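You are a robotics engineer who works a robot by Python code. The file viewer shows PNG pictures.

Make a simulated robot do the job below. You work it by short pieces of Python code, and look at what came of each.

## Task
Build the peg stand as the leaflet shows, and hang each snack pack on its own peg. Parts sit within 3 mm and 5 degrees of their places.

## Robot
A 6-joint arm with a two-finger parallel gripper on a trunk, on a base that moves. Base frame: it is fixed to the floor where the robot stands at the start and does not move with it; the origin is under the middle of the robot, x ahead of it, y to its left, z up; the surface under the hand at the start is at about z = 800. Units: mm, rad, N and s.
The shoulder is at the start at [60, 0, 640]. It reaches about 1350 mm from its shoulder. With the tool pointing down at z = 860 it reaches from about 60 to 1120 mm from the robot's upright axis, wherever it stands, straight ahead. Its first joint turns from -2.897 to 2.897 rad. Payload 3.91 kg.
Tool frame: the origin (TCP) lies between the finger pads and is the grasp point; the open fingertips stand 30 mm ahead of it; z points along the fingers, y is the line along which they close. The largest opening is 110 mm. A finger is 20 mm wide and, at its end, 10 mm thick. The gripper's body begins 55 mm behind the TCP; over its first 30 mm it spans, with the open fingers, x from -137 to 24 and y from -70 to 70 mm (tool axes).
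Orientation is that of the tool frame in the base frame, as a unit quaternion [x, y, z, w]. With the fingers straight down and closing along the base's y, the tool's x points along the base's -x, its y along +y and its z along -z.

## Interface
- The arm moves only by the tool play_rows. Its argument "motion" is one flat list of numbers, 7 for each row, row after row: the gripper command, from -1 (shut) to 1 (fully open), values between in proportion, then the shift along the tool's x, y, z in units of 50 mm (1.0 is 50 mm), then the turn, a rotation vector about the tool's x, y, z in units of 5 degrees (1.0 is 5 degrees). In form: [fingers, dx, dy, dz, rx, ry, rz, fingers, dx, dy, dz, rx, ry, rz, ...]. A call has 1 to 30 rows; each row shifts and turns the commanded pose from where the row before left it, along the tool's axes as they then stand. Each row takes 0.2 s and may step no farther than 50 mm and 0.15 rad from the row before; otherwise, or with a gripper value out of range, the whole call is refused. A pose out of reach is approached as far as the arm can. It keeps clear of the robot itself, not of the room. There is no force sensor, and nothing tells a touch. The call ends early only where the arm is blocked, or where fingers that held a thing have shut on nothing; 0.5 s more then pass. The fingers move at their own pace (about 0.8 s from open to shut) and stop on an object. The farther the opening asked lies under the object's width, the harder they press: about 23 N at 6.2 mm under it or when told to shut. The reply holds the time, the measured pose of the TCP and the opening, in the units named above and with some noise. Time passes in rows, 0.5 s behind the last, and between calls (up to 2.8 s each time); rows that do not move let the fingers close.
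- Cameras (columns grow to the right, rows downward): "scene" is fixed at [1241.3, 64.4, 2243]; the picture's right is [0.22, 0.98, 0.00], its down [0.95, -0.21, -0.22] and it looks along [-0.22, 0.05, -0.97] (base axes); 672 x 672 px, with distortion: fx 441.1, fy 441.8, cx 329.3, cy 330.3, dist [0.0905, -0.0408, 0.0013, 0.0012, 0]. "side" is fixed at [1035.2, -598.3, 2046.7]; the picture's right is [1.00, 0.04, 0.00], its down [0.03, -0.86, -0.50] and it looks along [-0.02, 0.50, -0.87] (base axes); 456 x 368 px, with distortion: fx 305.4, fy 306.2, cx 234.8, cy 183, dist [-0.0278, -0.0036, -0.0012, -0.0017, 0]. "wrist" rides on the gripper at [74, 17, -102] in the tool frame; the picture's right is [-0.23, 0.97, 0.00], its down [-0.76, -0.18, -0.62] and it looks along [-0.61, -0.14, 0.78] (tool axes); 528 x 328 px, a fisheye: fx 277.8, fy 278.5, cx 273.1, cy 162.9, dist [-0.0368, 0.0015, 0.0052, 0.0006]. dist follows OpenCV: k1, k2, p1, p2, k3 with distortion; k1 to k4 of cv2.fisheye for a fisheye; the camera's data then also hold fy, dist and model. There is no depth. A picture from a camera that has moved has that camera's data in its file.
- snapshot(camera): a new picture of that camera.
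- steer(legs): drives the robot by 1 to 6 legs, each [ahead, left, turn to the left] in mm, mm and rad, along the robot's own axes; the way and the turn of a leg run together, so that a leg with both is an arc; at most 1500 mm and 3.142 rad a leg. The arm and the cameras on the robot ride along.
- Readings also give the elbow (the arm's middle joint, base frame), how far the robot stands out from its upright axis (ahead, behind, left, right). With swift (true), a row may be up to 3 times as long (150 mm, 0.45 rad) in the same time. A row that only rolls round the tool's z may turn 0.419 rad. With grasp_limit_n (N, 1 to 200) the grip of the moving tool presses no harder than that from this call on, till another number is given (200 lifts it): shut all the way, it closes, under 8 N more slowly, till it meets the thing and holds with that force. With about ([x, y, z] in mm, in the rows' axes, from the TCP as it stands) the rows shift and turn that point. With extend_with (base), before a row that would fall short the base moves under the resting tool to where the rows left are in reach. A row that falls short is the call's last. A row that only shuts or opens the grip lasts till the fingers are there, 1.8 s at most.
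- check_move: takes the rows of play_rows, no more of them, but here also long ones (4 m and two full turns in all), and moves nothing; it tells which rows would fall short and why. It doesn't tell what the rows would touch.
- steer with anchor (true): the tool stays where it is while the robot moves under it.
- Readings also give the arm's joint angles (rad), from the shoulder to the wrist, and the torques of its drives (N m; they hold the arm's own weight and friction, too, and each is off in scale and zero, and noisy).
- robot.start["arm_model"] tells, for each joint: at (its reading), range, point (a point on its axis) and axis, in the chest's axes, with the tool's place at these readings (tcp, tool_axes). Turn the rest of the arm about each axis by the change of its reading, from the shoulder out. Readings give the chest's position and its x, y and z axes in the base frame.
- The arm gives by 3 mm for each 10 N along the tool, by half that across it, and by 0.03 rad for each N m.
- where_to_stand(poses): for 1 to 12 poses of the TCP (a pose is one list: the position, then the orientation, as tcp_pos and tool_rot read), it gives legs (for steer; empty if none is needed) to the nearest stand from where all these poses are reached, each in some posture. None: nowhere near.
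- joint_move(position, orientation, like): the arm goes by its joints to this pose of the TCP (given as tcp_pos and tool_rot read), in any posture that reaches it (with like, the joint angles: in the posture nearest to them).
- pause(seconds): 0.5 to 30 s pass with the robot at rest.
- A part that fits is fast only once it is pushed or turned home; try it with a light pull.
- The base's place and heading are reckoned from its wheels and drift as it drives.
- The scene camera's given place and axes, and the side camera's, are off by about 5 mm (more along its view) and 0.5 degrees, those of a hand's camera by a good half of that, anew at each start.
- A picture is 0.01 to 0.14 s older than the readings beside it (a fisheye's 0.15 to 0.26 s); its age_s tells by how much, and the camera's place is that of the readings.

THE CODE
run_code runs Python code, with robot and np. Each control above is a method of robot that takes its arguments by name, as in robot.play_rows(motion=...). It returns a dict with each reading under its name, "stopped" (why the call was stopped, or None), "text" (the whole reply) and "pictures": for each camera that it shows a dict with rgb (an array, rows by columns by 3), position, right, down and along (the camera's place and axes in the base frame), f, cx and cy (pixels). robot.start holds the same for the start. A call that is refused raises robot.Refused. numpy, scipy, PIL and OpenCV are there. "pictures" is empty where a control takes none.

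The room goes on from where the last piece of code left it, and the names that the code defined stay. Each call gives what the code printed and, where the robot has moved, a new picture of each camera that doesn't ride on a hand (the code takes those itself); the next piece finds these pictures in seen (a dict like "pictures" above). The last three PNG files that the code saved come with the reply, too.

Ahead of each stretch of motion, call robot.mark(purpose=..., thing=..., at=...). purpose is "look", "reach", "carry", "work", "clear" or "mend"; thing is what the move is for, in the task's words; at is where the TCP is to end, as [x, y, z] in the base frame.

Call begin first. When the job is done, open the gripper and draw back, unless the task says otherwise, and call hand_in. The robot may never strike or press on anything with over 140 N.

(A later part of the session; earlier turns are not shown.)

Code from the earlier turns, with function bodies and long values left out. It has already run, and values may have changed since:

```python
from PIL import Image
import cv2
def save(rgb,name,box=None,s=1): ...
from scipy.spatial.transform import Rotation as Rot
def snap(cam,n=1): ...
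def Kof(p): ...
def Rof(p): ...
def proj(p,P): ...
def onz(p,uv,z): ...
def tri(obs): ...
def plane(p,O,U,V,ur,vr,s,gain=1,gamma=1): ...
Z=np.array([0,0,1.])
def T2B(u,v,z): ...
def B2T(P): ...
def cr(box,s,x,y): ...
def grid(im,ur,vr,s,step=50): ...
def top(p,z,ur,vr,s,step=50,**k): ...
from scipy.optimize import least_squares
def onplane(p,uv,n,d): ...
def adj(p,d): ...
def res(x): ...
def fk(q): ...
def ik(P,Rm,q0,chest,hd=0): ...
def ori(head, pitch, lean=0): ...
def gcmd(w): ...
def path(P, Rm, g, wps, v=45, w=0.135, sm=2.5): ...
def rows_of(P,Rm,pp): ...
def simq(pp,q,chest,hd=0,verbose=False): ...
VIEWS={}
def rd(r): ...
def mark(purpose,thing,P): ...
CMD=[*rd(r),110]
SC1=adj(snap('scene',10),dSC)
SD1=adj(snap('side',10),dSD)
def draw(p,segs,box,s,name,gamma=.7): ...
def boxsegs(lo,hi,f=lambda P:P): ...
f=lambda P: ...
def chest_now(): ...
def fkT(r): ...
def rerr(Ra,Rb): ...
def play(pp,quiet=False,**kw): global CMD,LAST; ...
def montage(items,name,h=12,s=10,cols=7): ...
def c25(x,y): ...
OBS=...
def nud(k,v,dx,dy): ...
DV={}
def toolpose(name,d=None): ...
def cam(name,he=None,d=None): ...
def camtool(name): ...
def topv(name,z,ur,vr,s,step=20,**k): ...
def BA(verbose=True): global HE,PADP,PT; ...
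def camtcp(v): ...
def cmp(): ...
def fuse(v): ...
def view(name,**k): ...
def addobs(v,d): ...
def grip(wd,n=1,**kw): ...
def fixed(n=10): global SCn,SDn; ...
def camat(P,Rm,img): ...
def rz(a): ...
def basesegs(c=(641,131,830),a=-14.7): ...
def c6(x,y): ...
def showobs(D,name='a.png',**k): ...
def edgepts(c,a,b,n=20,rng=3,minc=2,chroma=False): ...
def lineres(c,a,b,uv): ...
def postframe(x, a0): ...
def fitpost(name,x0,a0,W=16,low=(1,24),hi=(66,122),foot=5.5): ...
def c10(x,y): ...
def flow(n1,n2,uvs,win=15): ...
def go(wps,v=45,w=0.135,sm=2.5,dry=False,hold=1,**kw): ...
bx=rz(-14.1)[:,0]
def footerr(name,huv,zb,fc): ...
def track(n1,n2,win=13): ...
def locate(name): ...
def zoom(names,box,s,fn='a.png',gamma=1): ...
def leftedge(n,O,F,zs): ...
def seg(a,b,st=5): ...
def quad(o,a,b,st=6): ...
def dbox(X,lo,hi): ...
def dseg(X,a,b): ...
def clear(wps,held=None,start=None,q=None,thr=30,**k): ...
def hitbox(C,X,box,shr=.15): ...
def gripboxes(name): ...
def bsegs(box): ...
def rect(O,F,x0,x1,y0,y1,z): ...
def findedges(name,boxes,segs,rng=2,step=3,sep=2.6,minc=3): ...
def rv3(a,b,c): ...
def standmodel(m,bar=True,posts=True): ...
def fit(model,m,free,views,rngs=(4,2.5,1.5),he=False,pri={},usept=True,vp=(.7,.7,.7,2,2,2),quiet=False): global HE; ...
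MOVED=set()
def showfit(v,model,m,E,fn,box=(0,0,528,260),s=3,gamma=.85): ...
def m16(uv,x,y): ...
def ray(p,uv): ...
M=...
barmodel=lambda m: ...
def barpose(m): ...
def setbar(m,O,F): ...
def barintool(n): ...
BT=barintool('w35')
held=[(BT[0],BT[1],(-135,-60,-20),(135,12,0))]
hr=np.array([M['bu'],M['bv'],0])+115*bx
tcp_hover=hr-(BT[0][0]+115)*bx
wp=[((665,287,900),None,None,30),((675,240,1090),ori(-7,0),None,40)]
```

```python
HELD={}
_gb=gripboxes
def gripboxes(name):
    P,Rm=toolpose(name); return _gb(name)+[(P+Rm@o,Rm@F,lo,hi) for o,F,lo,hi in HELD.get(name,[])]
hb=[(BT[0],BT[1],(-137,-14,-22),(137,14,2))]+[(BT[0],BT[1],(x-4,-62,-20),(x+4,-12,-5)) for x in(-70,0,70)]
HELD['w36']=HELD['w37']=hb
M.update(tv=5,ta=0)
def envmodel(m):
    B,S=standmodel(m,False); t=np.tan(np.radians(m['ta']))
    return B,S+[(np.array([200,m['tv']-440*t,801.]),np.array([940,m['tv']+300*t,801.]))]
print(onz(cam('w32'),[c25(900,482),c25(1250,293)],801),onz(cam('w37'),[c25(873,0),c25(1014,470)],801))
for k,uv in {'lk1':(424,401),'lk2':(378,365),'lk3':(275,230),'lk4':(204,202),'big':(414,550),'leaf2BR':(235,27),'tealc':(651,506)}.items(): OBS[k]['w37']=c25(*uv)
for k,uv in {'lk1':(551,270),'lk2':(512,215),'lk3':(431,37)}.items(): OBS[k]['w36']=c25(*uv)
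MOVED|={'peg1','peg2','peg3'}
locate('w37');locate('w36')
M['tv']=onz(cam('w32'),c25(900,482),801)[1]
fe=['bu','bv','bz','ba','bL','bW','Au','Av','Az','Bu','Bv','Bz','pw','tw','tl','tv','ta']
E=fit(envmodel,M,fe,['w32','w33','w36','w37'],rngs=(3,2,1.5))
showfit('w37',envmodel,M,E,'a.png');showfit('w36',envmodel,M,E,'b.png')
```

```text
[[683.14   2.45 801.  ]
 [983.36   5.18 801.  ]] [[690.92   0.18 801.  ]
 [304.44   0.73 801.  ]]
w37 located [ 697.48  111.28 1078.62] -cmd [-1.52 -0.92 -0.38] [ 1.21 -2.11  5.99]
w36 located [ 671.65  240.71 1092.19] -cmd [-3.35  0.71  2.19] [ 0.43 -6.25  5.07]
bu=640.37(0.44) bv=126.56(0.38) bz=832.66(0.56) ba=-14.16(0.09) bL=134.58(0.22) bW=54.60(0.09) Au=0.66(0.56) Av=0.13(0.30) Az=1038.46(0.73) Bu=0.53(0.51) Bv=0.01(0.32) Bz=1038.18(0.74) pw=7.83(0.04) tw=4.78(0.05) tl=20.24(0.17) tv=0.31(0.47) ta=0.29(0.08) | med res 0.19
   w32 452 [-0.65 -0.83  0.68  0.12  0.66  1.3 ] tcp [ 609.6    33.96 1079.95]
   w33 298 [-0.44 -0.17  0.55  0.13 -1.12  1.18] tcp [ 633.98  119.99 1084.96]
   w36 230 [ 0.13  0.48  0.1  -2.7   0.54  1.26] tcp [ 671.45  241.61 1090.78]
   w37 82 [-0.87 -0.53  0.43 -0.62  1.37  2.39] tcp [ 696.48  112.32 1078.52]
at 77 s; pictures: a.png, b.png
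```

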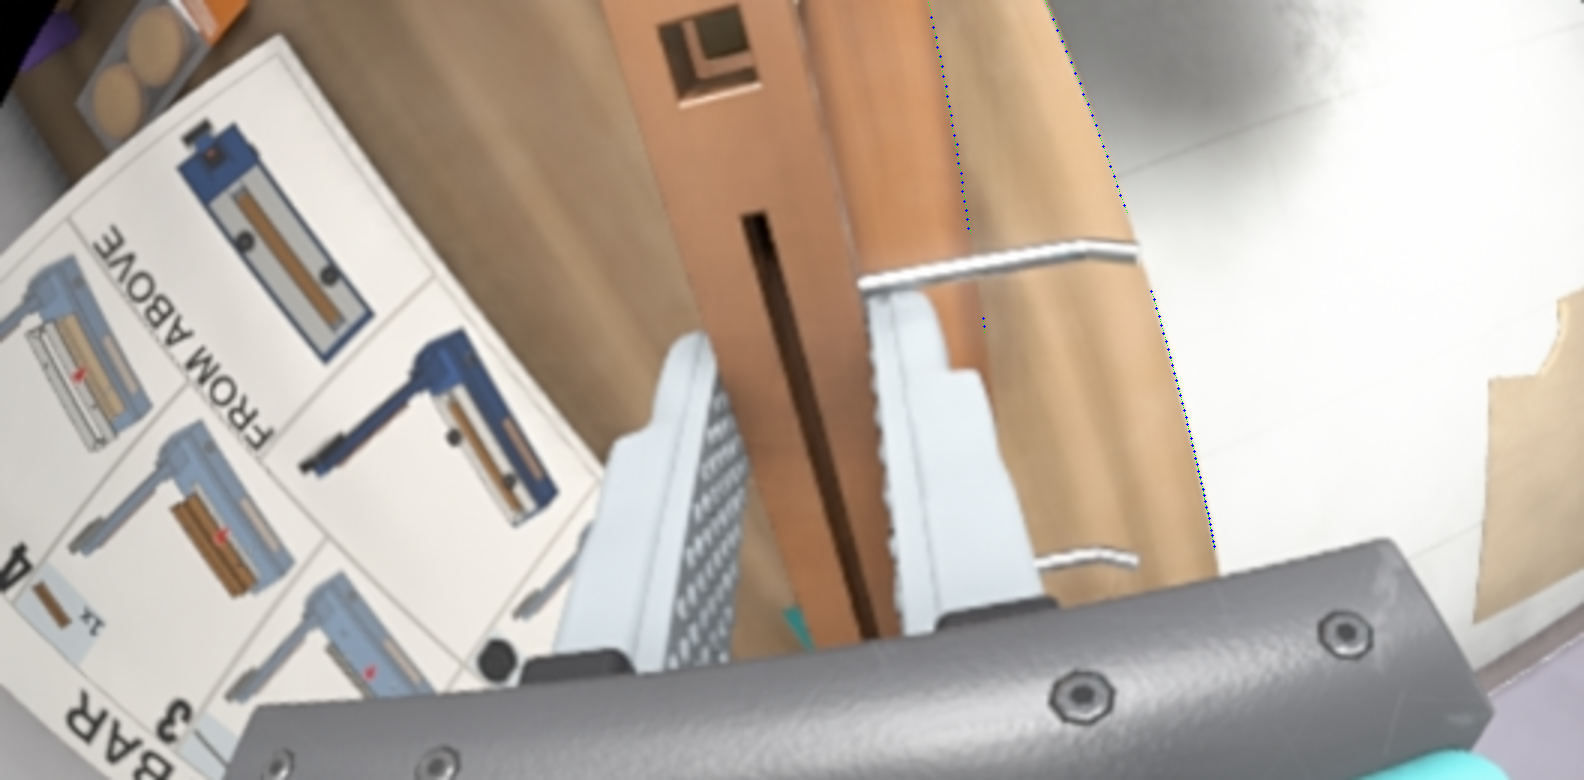

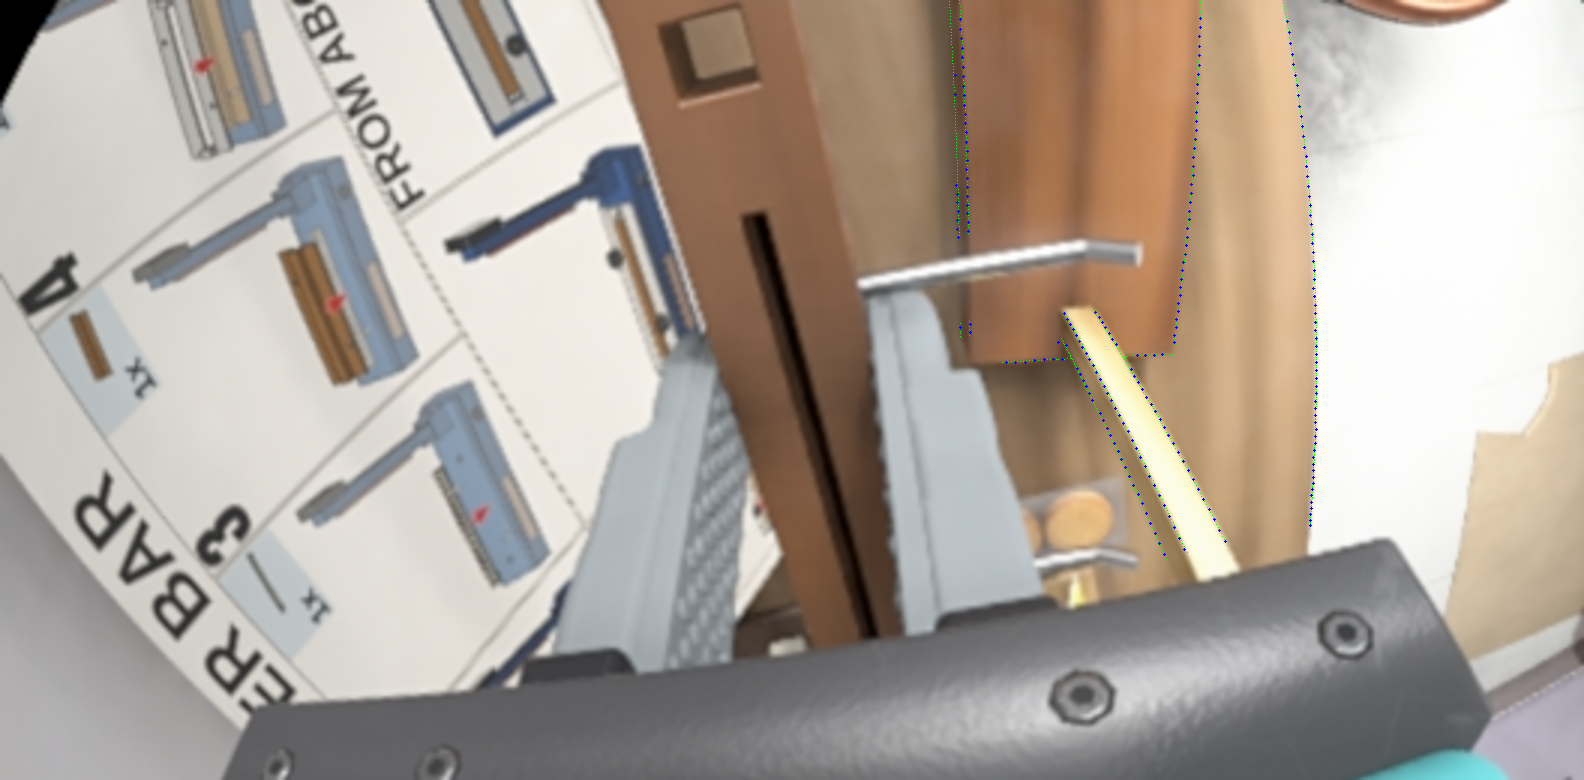

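```python
def baredges(n,zt=12.0):
    c=camtool(n); o,F=BT; o=o+[0,0,zt-o[2]]; out=[]
    for y,x0,x1 in[(12,70,122),(12,8,35),(-12,78,118),(1.8,8,88),(-1.8,8,88)]:
        e=edgepts(c,o+F@[x0,y,0],o+F@[x1,y,0],30,rng=2.2); X=(onplane(c,e,F[:,2],o@F[:,2]).reshape(-1,3)-o)@F; out.append(X)
    out=[np.vstack(out[:2])]+out[2:]
    for X in out:
        f=least_squares(lambda p:p[0]*(X[:,0]-56)/1000+p[1]-X[:,1],[0,0],loss='soft_l1',f_scale=.05); print('  yaw %.1f y %.2f sd %.2f'%(*f.x,np.median(np.abs(f.fun))),end=';')
    print()
for n in['w35','w36','w37']: baredges(n)
print(flow('w35','w36',[c25(600,78),c25(628,180),c25(935,210),c25(935,466)]),flow('w36','w37',[c25(600,78),c25(628,180),c25(935,210),c25(935,466)]))
bx=rz(M['ba'])[:,0];by=rz(M['ba'])[:,1]
def c9(x,y): return np.array(cr((205,0),9,x,y))
hcT=onplane(camtool('w37'),c9(250,240),(0,0,1),32.2); print('hole corner tool',hcT)
def barerr(n,tuv,zt=1038.2):
    P,Rm=toolpose(n); H=P+Rm@hcT; T=onz(cam(n),tuv,zt); d=T-H; F=Rm@BT[1]
    print('tenon corner',(T-[M['bu'],M['bv'],0])@rz(M['ba']),'tenon-hole',d@bx,d@by,d[2],'bar yaw-base yaw mrad',(np.arctan2(F[1,0],F[0,0])-np.radians(M['ba']))*1000,'pitch',F[2,0]*1000,'roll',F[2,1]*1000)
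barerr('w37',c9(277,185))
```

```text
yaw 0.3 y 11.74 sd 0.04;  yaw 3.6 y -12.51 sd 0.03;  yaw 0.9 y 1.95 sd 0.06;  yaw -0.1 y -1.67 sd 0.04;
  yaw 1.2 y 11.67 sd 0.17;  yaw -2.3 y -11.38 sd 0.04;  yaw 1.0 y 1.96 sd 0.03;  yaw 0.2 y -1.67 sd 0.03;
  yaw 0.5 y 11.88 sd 0.14;  yaw 5.0 y -12.60 sd 0.06;  yaw 1.5 y 1.94 sd 0.03;  yaw 1.5 y -1.78 sd 0.03;
[[-17.31 -47.99]
 [-32.48 213.47]
 [ -2.23  -1.62]
 [190.42 -38.37]] [[   1.21   -0.61]
 [   0.07    0.79]
 [-112.18  -28.55]
 [  -2.19    0.05]]
hole corner tool [52.55 -5.15 32.2 ]
tenon corner [ 111.56    4.17 1038.2 ] tenon-hole 1.5279283860136277 -0.9260575221818071 -7.4542987589052245 bar yaw-base yaw mrad -2.1761853910497173 pitch -16.372861717712 roll 7.736576869629064
at 77 s; pictures: none, as the robot has not moved
```

```python
P=CMD[0]+0.83*bx-0.29*by
go([(P-2*Z,ori(-14.24,-1),None,2),(P-9*Z,None,None,2.5)],sm=.5,hold=3); view('w38',n=12,show=False)
HELD['w38']=hb; track('w37','w38'); DV['w38']=DV['w37'].copy()
E=fit(envmodel,M,[],['w38'],rngs=(3,1.5))
zoom(['w37','w38'],(205,0,275,50),12)
barerr('w38',c9(277,185))
```

```text
t 79.0 cmd [ 699.73  111.72 1070.  ] dP [-0.86 -0.7  -0.8 ] dR [ 1.12 -5.31 -0.21] | fk [-3.95 -3.39  1.22] [ 0.57 -6.87 -0.5 ] w 23.5 stop None
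   q [-1.194, -0.099, 0.0, 1.677, 0.009, 1.555, -0.97] tau [0.3, -22.2, -2.06, -22.72, 0.31, 0.05, 0.28] chest [494.7, -258.9, 639.1]
w38 cam-cmd [-2.35  0.13  0.2 ] [-3.66 -6.97 -1.34]
tracked ['lk1', 'lk2', 'lk3', 'lk4', 'tealc', 'leaf2BR']
 | med res 0.10
   w38 81 [-0.46 -0.24  0.1  -0.39  0.49  2.19] tcp [ 697.67  111.19 1069.79]
tenon corner [ 114.2     1.94 1038.2 ] tenon-hole 2.699225795019792 -2.3259358983160725 1.2122399644290454 bar yaw-base yaw mrad -2.3853316533557214 pitch -15.244004469428766 roll 7.2815968745474375
at 79 s; pictures: scene, side, a.png
```

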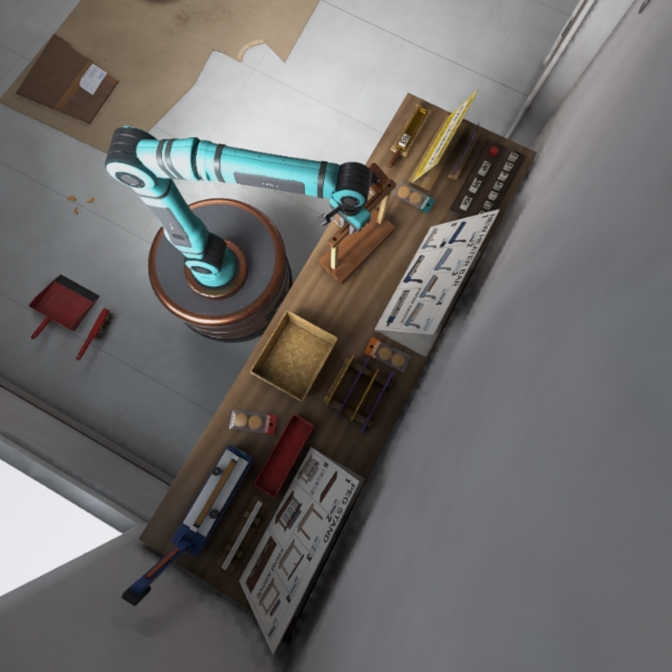

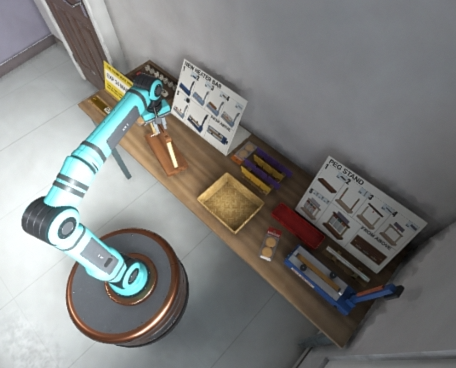

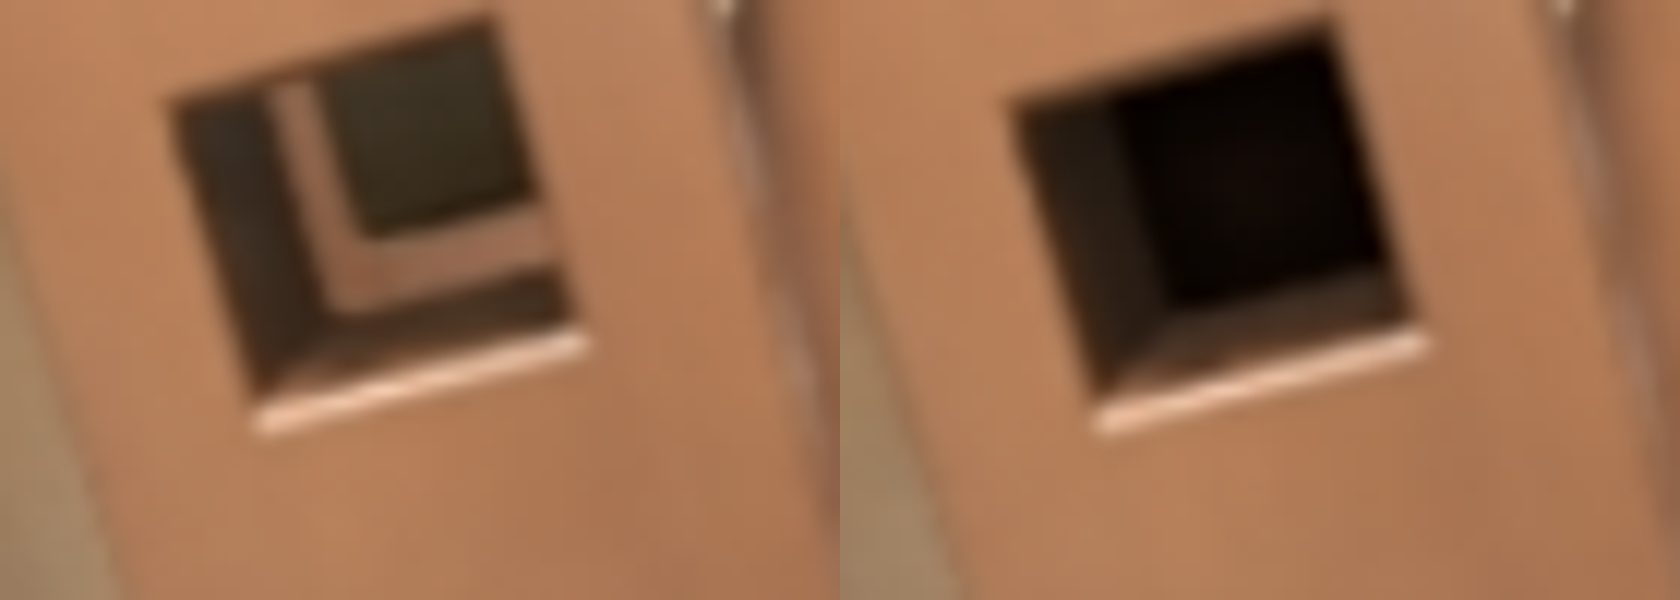

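```python
def aboutpt(P,R0_,R1_,pt): return P+R0_@pt-R1_@pt
hpt=np.array([58.5,0.5,30])
R1=ori(-14.17,-0.2); P1=aboutpt(CMD[0],CMD[1],R1,hpt)
go([(P1-4.5*Z,R1,None,1.2)],sm=.5,hold=2); view('w39',n=12,show=False)
HELD['w39']=hb; track('w38','w39'); DV['w39']=DV['w38'].copy()
E=fit(envmodel,M,[],['w39'],rngs=(3,1.5))
barerr('w39',c9(250,240))
def ncc(n1,n2,uv,win=17,rg=6):
    g1=VIEWS[n1]['rgbf'].mean(2).astype(np.float32); g2=VIEWS[n2]['rgbf'].mean(2).astype(np.float32); u2=np.array(uv,float)
    T=cv2.getRectSubPix(g1,(win,win),tuple(map(float,uv)))
    for st,r_ in((1,rg),(.25,4),(.05,5)):
        cand=[u2+st*np.array([i,j]) for i in range(-r_,r_+1) for j in range(-r_,r_+1)]
        s=[np.corrcoef(T.ravel(),cv2.getRectSubPix(g2,(win,win),tuple(map(float,u))).ravel())[0,1] for u in cand]; u2=cand[int(np.argmax(s))]
    return np.r_[u2-uv,max(s)]
for n in['w38','w39']: print([ncc('w37',n,u,11) for u in(c25(600,82),c25(628,180),c25(905,205),c25(935,466))]); baredges(n)
zoom(['w38','w39'],(190,0,400,220),4)
```

```text
t 80.5 cmd [ 699.3   111.75 1064.69] dP [-2.08 -0.07  0.21] dR [ 4.5  -0.02 -1.42] | fk [-4.42 -3.39  1.6 ] [ 7.09 -1.74 -1.61] w 23.5 stop None
   q [-1.199, -0.099, 0.0, 1.686, 0.0, 1.546, -0.965] tau [0.62, -22.2, -1.05, -22.34, 0.3, 0.06, 0.35] chest [494.7, -258.9, 639.1]
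w39 cam-cmd [-3.55  0.61  0.87] [ 4.88 -2.49 -2.47]
tracked ['lk1', 'lk2', 'lk3', 'lk4', 'tealc', 'leaf2BR']
 | med res 0.10
   w39 81 [-0.15 -0.37 -0.25 -0.86 -0.09  2.54] tcp [ 696.33  111.66 1064.98]
tenon corner [ 111.17    3.54 1038.2 ] tenon-hole 0.8094505543025032 -1.011504005812529 5.564996412834262 bar yaw-base yaw mrad -1.9465423437095009 pitch -6.8129860188212055 roll 11.557065392219586
[array([ 0.4 , -0.05,  1.  ]), array([0., 0., 1.]), array([0., 0., 1.]), array([0., 0., 1.])]
  yaw 0.8 y 11.78 sd 0.16;  yaw 9.9 y -12.77 sd 0.14;  yaw 1.6 y 1.94 sd 0.03;  yaw 1.4 y -1.78 sd 0.03;
[array([ 0.25, -0.05,  1.  ]), array([0., 0., 1.]), array([0.05, 0.05, 1.  ]), array([0.1 , 0.05, 1.  ])]
  yaw 5.1 y 11.70 sd 0.15;  yaw 3.7 y -12.55 sd 0.07;  yaw 1.3 y 1.94 sd 0.03;  yaw 1.1 y -1.79 sd 0.03;
at 81 s; pictures: scene, side, a.png
```

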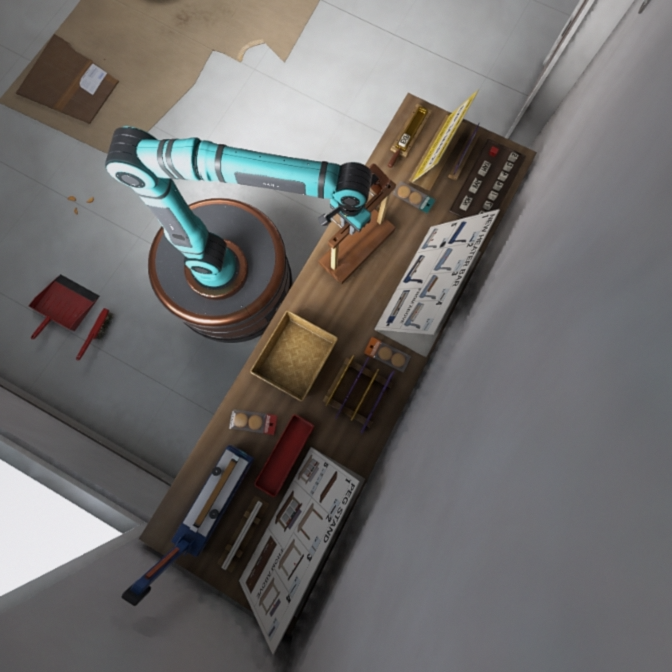

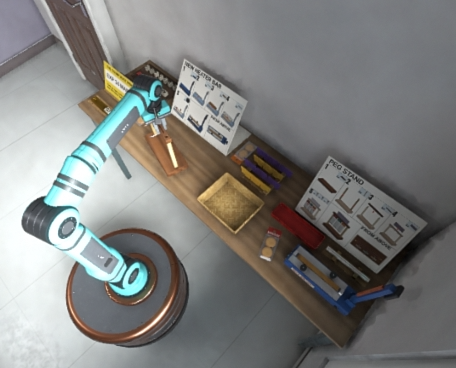

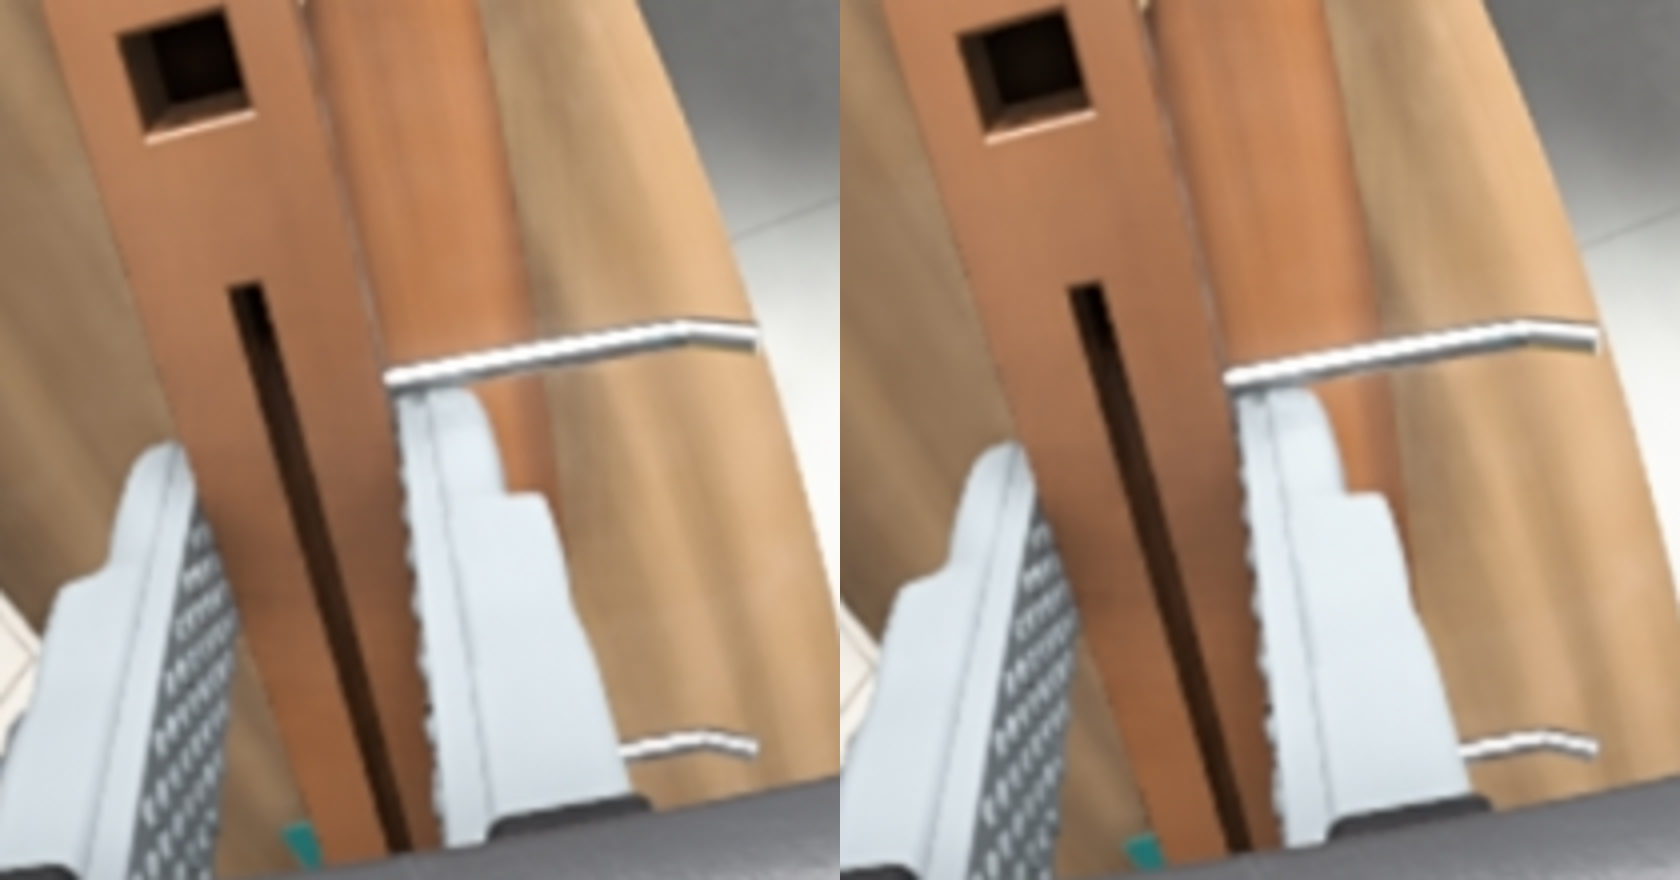

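```python
def barcheck(n,prev):
    view(n,n=8,show=False); HELD[n]=hb; track(prev,n); DV[n]=DV[prev].copy()
    fit(envmodel,M,[],[n],rngs=(3,1.5)); barerr(n,c9(250,240))
    print([ncc('w37',n,u,11) for u in(c25(600,82),c25(628,180),c25(905,205),c25(935,466))]); zoom([prev,n],(190,0,400,220),4)
go([(CMD[0]-7*Z+0.4*bx,None,None,2.5)],sm=.5,hold=2); barcheck('w40','w39')
```

```text
t 81.8 cmd [ 699.69  111.65 1057.69] dP [-1.72 -0.37 -0.89] dR [ 4.5  -0.02 -1.42] | fk [-3.81 -2.86  0.92] [ 5.22 -2.44 -3.61] w 23.5 stop None
   q [-1.197, -0.099, 0.0, 1.7, 0.0, 1.534, -0.965] tau [-0.12, -22.54, -2.01, -22.23, 0.21, 0.22, 0.28] chest [494.7, -258.9, 639.1]
w40 cam-cmd [-2.07  0.28  0.63] [ 4.86 -1.7  -2.08]
tracked ['lk1', 'lk2', 'lk3', 'lk4', 'leaf2BR']
 | med res 0.09
   w40 80 [-0.72 -0.15  0.2   0.25  0.62  1.76] tcp [ 697.07  111.46 1057.75]
tenon corner [ 112.97    2.19 1038.2 ] tenon-hole 1.8862989759355033 -2.3486001576312967 12.854502571832427 bar yaw-base yaw mrad -2.527703246028107 pitch -8.160146915459883 roll 12.350406339029075
[array([ 4.05, -1.  ,  1.  ]), array([0., 0., 1.]), array([0.1, 0. , 1. ]), array([0.1 , 0.05, 1.  ])]
at 82 s; pictures: scene, side, a.png
```

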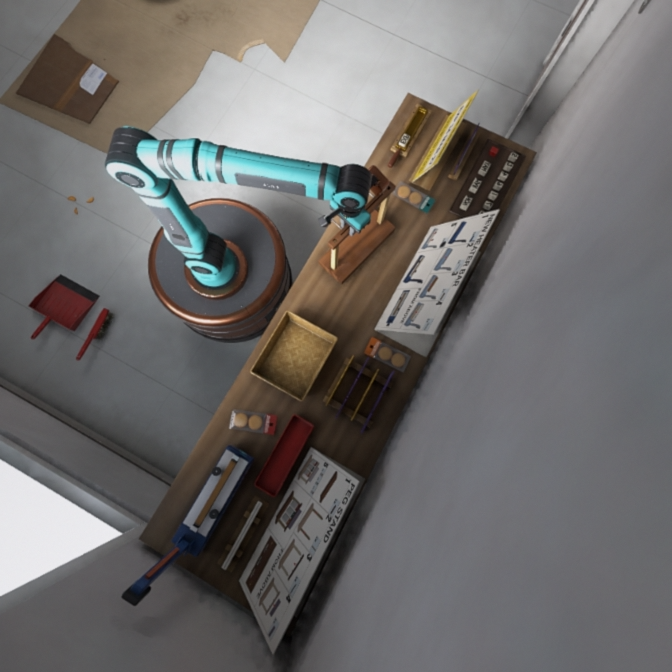

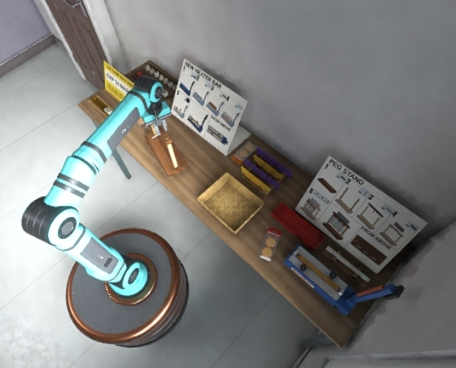

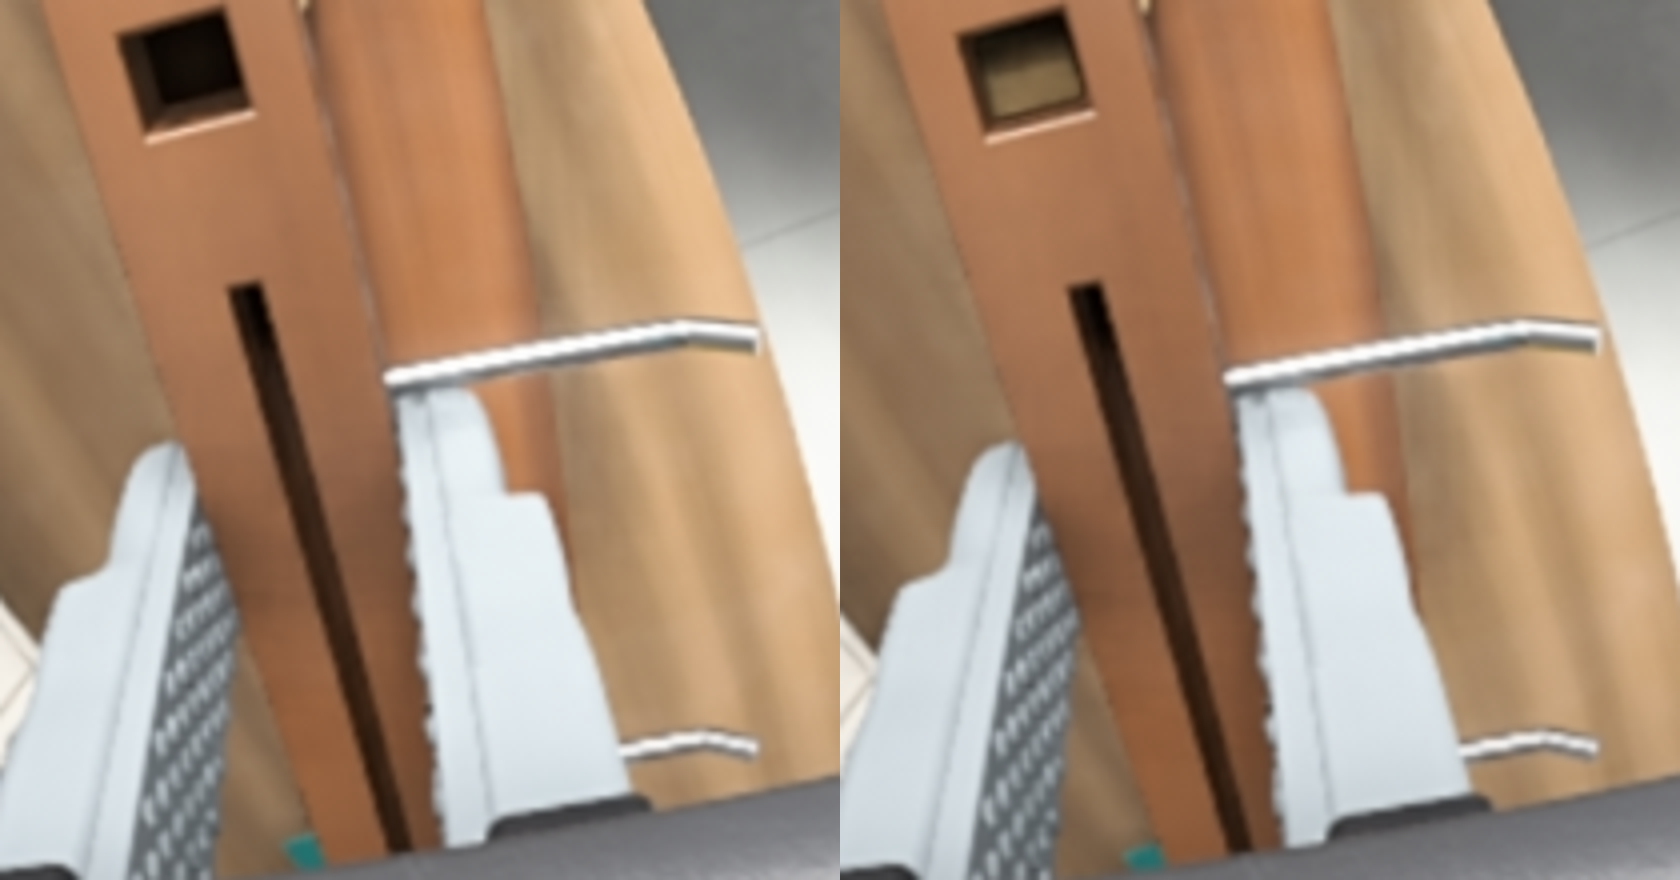

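```python
mark('work','crossbar, press onto the posts',CMD[0]-12*Z)
R1=ori(-14.17,0.1,-0.4); P1=aboutpt(CMD[0],CMD[1],R1,np.array([0,0,22.]))
print((R1@BT[1])[2]*1000,(CMD[1]@BT[1])[2]*1000)
go([(P1-6*Z,R1,None,3),(P1-12.5*Z,None,None,3)],sm=.5,hold=2); barcheck('w41','w40')
go([(P1-4*Z,None,None,4)],sm=.5,hold=2); barcheck('w42','w41')
```

```text
[  -1.92    0.55 1000.  ] [ -7.17   7.51 999.95]
t 83.3 cmd [ 699.62  111.83 1045.19] dP [-0.52 -0.76  6.61] dR [ 7.67 -1.96 -1.4 ] | fk [-3.07 -3.78  8.35] [10.01 -2.46 -3.51] w 23.5 stop None
   q [-1.197, -0.098, 0.0, 1.709, -0.002, 1.529, -0.965] tau [0.22, -10.68, -1.14, -13.08, 0.37, 0.37, 0.3] chest [494.5, -259.3, 639.1]
w41 cam-cmd [-1.21 -0.24  7.07] [ 7.01 -3.6  -2.94]
tracked ['lk1', 'lk2', 'lk3', 'lk4', 'leaf2BR']
 | med res 0.10
   w41 79 [-1.11 -0.23  0.   -0.05  0.82  1.82] tcp [ 697.64  111.1  1052.03]
tenon corner [ 114.49    0.91 1038.2 ] tenon-hole 2.559764068336998 -3.255408917025033 18.269864080960133 bar yaw-base yaw mrad -2.9353718247353 pitch -1.825294863975375 roll 8.093900797946691
[array([5.85, 5.5 , 0.25]), array([0.  , 0.05, 1.  ]), array([-0.05,  0.  ,  0.99]), array([0.  , 0.05, 0.99])]
t 84.5 cmd [ 699.62  111.83 1053.69] dP [-1.53 -0.98 -0.39] dR [ 3.78 -2.91 -1.39] | fk [-4.08 -4.06  1.59] [ 6.41 -3.81 -1.51] w 23.5 stop None
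   q [-1.199, -0.098, 0.0, 1.705, -0.002, 1.536, -0.965] tau [-0.2, -21.52, -1.87, -23.67, 0.3, 0.28, 0.38] chest [494.7, -258.9, 639.1]
w42 cam-cmd [-1.28 -0.67  1.27] [ 2.35 -5.57 -3.29]
tracked ['lk1', 'lk2', 'lk3', 'lk4', 'leaf2BR']
 | med res 0.10
   w42 79 [-0.67  0.03 -0.31  0.01  0.84  2.5 ] tcp [ 697.54  111.04 1053.82]
tenon corner [ 114.18    1.14 1038.2 ] tenon-hole 2.2537333033091125 -2.852678042530278 16.374763530209634 bar yaw-base yaw mrad -2.443411285594027 pitch 0.6078176030279699 roll 4.371454747114194
[array([ 7.25, -1.35,  0.49]), array([0.  , 0.05, 1.  ]), array([-0.1 ,  0.  ,  0.99]), array([0.05, 0.05, 0.99])]
at 85 s; pictures: scene, side, a.png
```

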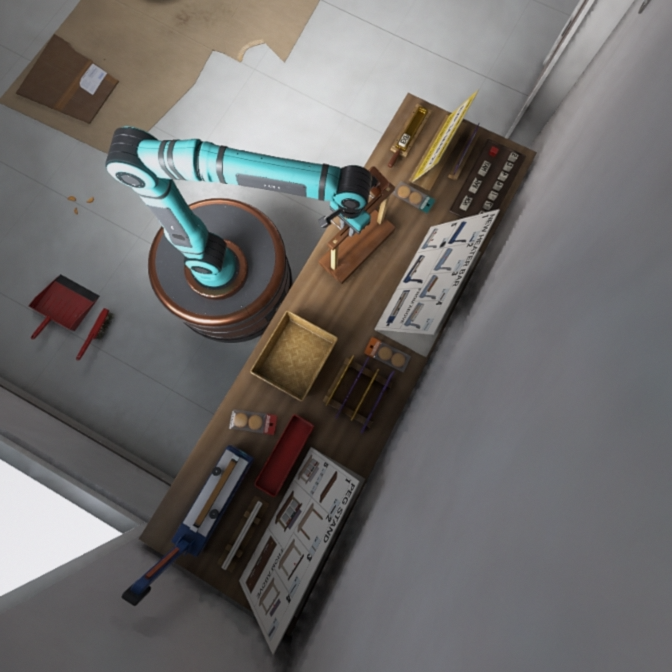

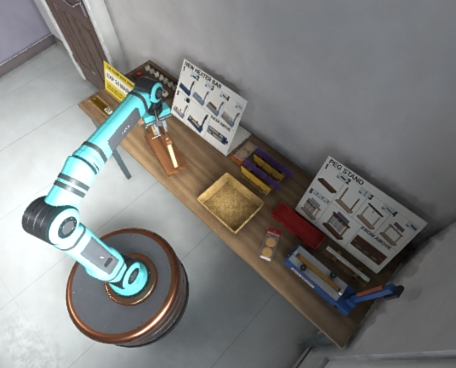

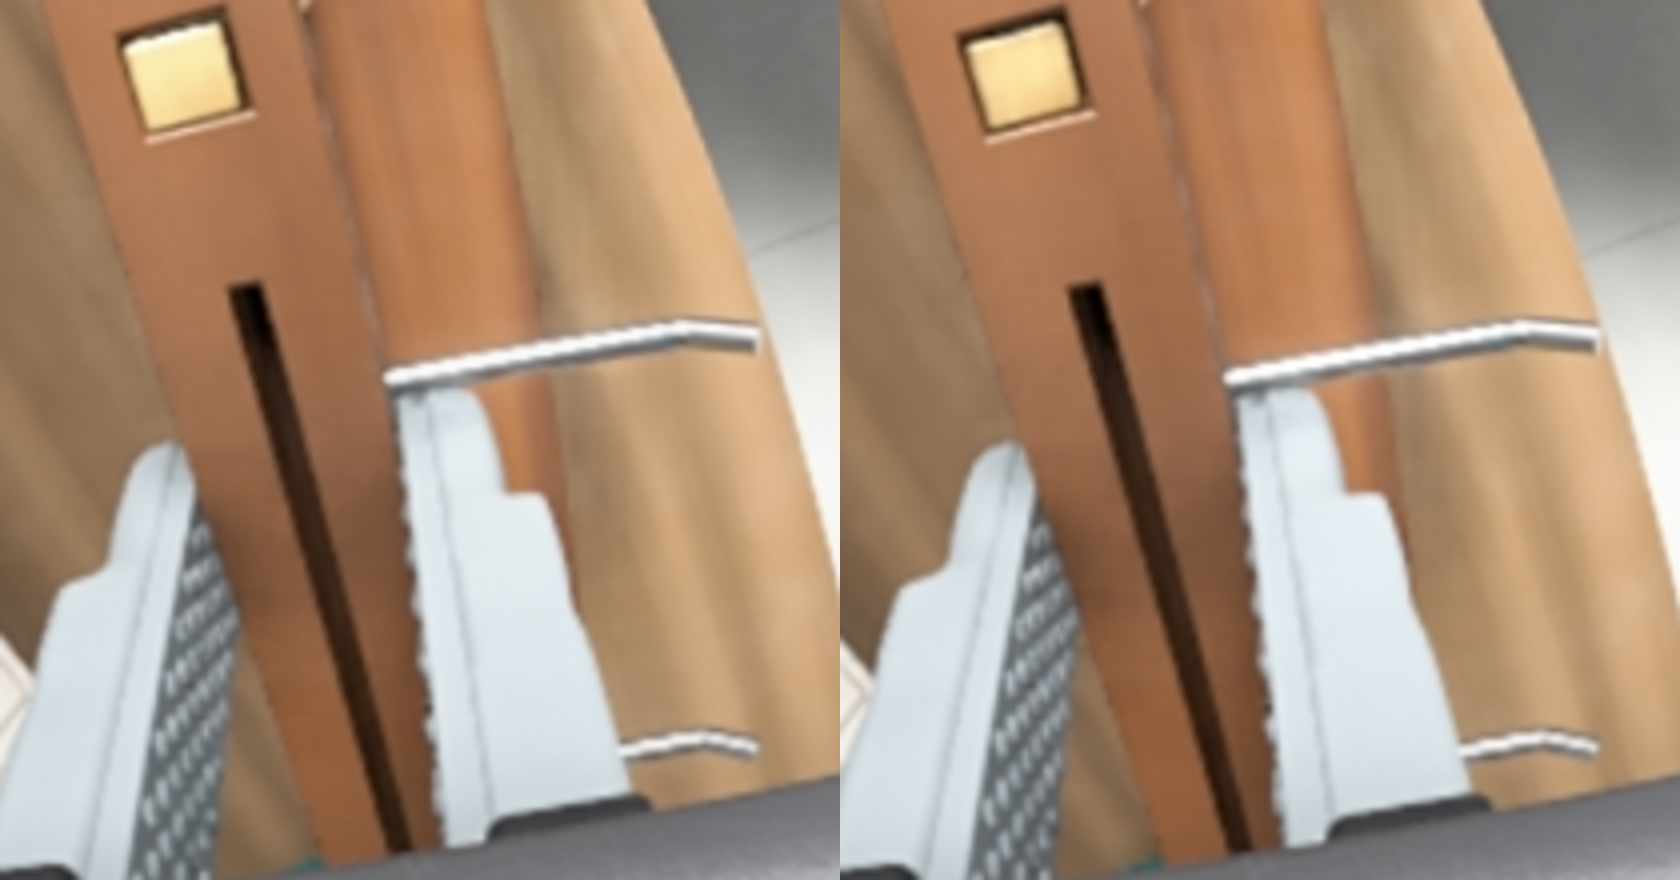

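```python
go([(P1-7*Z,None,None,4),(None,None,34)],sm=.5,hold=0,quiet=True)
Pc=CMD[0]*[1,1,0]-56.5*bx
mark('work','crossbar, press home over the right post',Pc+98*bx+1068*Z)
go([(Pc+56.5*bx+1078*Z,None,34,25),(Pc+98*bx+1081*Z,None,6,20)],sm=1.5,hold=1); view('w43',n=6)
```

```text
t 85.5 cmd [ 699.62  111.83 1050.69] dP [-1.85 -0.46  0.41] dR [ 1.84 -3.38 -1.39] | fk [-3.36 -2.85  1.37] [ 4.6  -4.45 -3.5 ] w 34.5 stop None
t 87.0 cmd [ 739.85  101.68 1081.  ] dP [-2.34  0.42  0.8 ] dR [-0.53  6.34  0.34] | fk [-4.7  -2.69  1.14] [1.92 4.3  0.5 ] w 23.1 stop None
   q [-1.129, -0.129, 0.0, 1.686, 0.007, 1.588, -1.037] tau [1.63, -20.22, -1.91, -21.92, -0.26, 0.8, 0.35] chest [494.6, -258.9, 639.1]
w43 cam-cmd [-3.44  0.69  0.28] [-2.08  4.35 -0.85]
at 87 s; pictures: scene, side, w43.png
```

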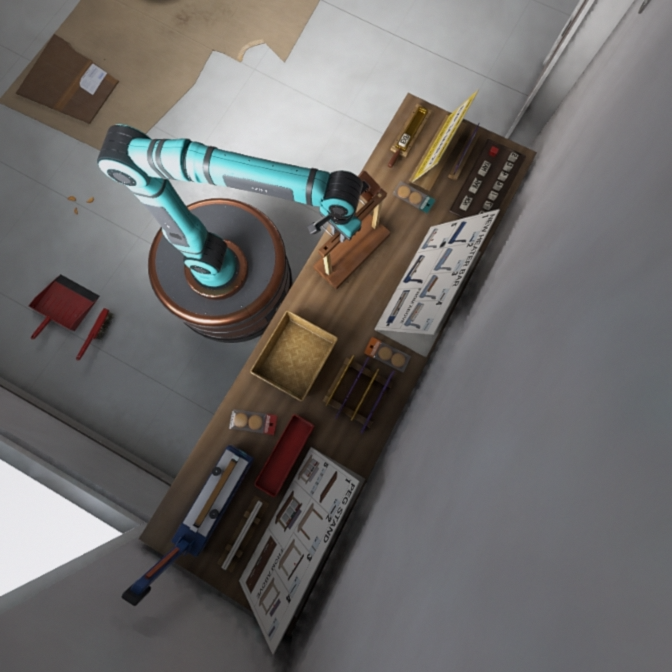

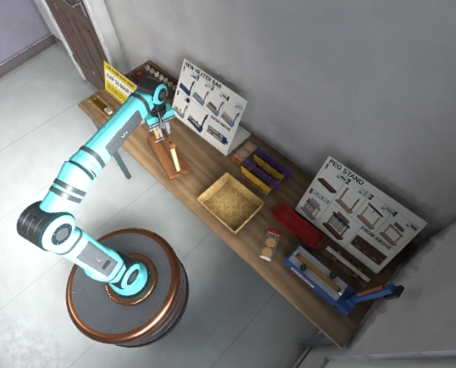

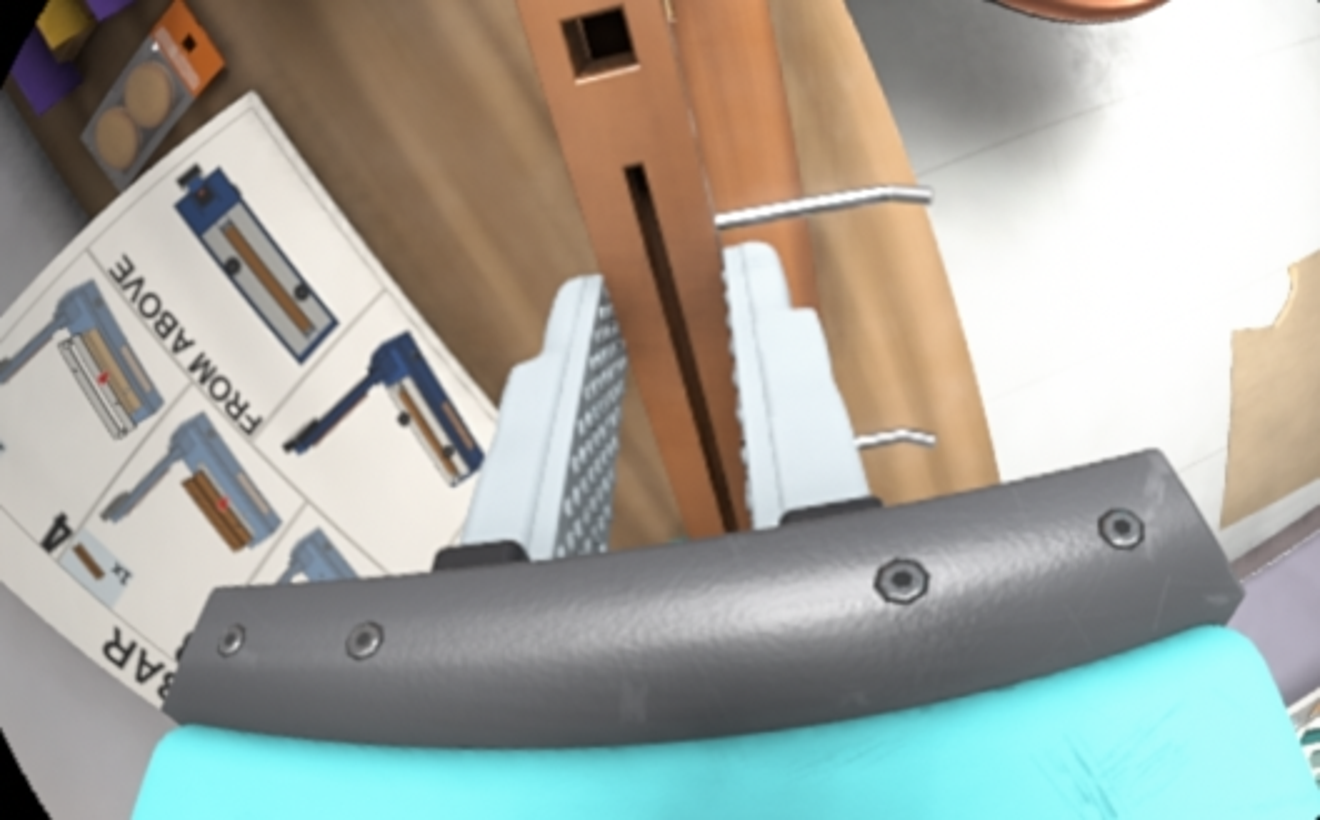

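```python
fixed(12)
save(np.hstack([np.array(Image.fromarray(p['rgb']).crop((300,160,410,300)).resize((880,1120),Image.BICUBIC)) for p in(SC1,SCn)]),'a.png')
save(np.hstack([np.array(Image.fromarray(p['rgb']).crop((125,85,200,190)).resize((825,1155),Image.BICUBIC)) for p in(SD1,SDn)]),'b.png')
view('w43',n=12,show=False); zoom(['w38','w43'],(190,0,400,220),4,'c.png',gamma=.7)
```

```text
w43 cam-cmd [-3.44  0.69  0.28] [-2.08  4.35 -0.85]
at 87 s; pictures: a.png, b.png, c.png
```

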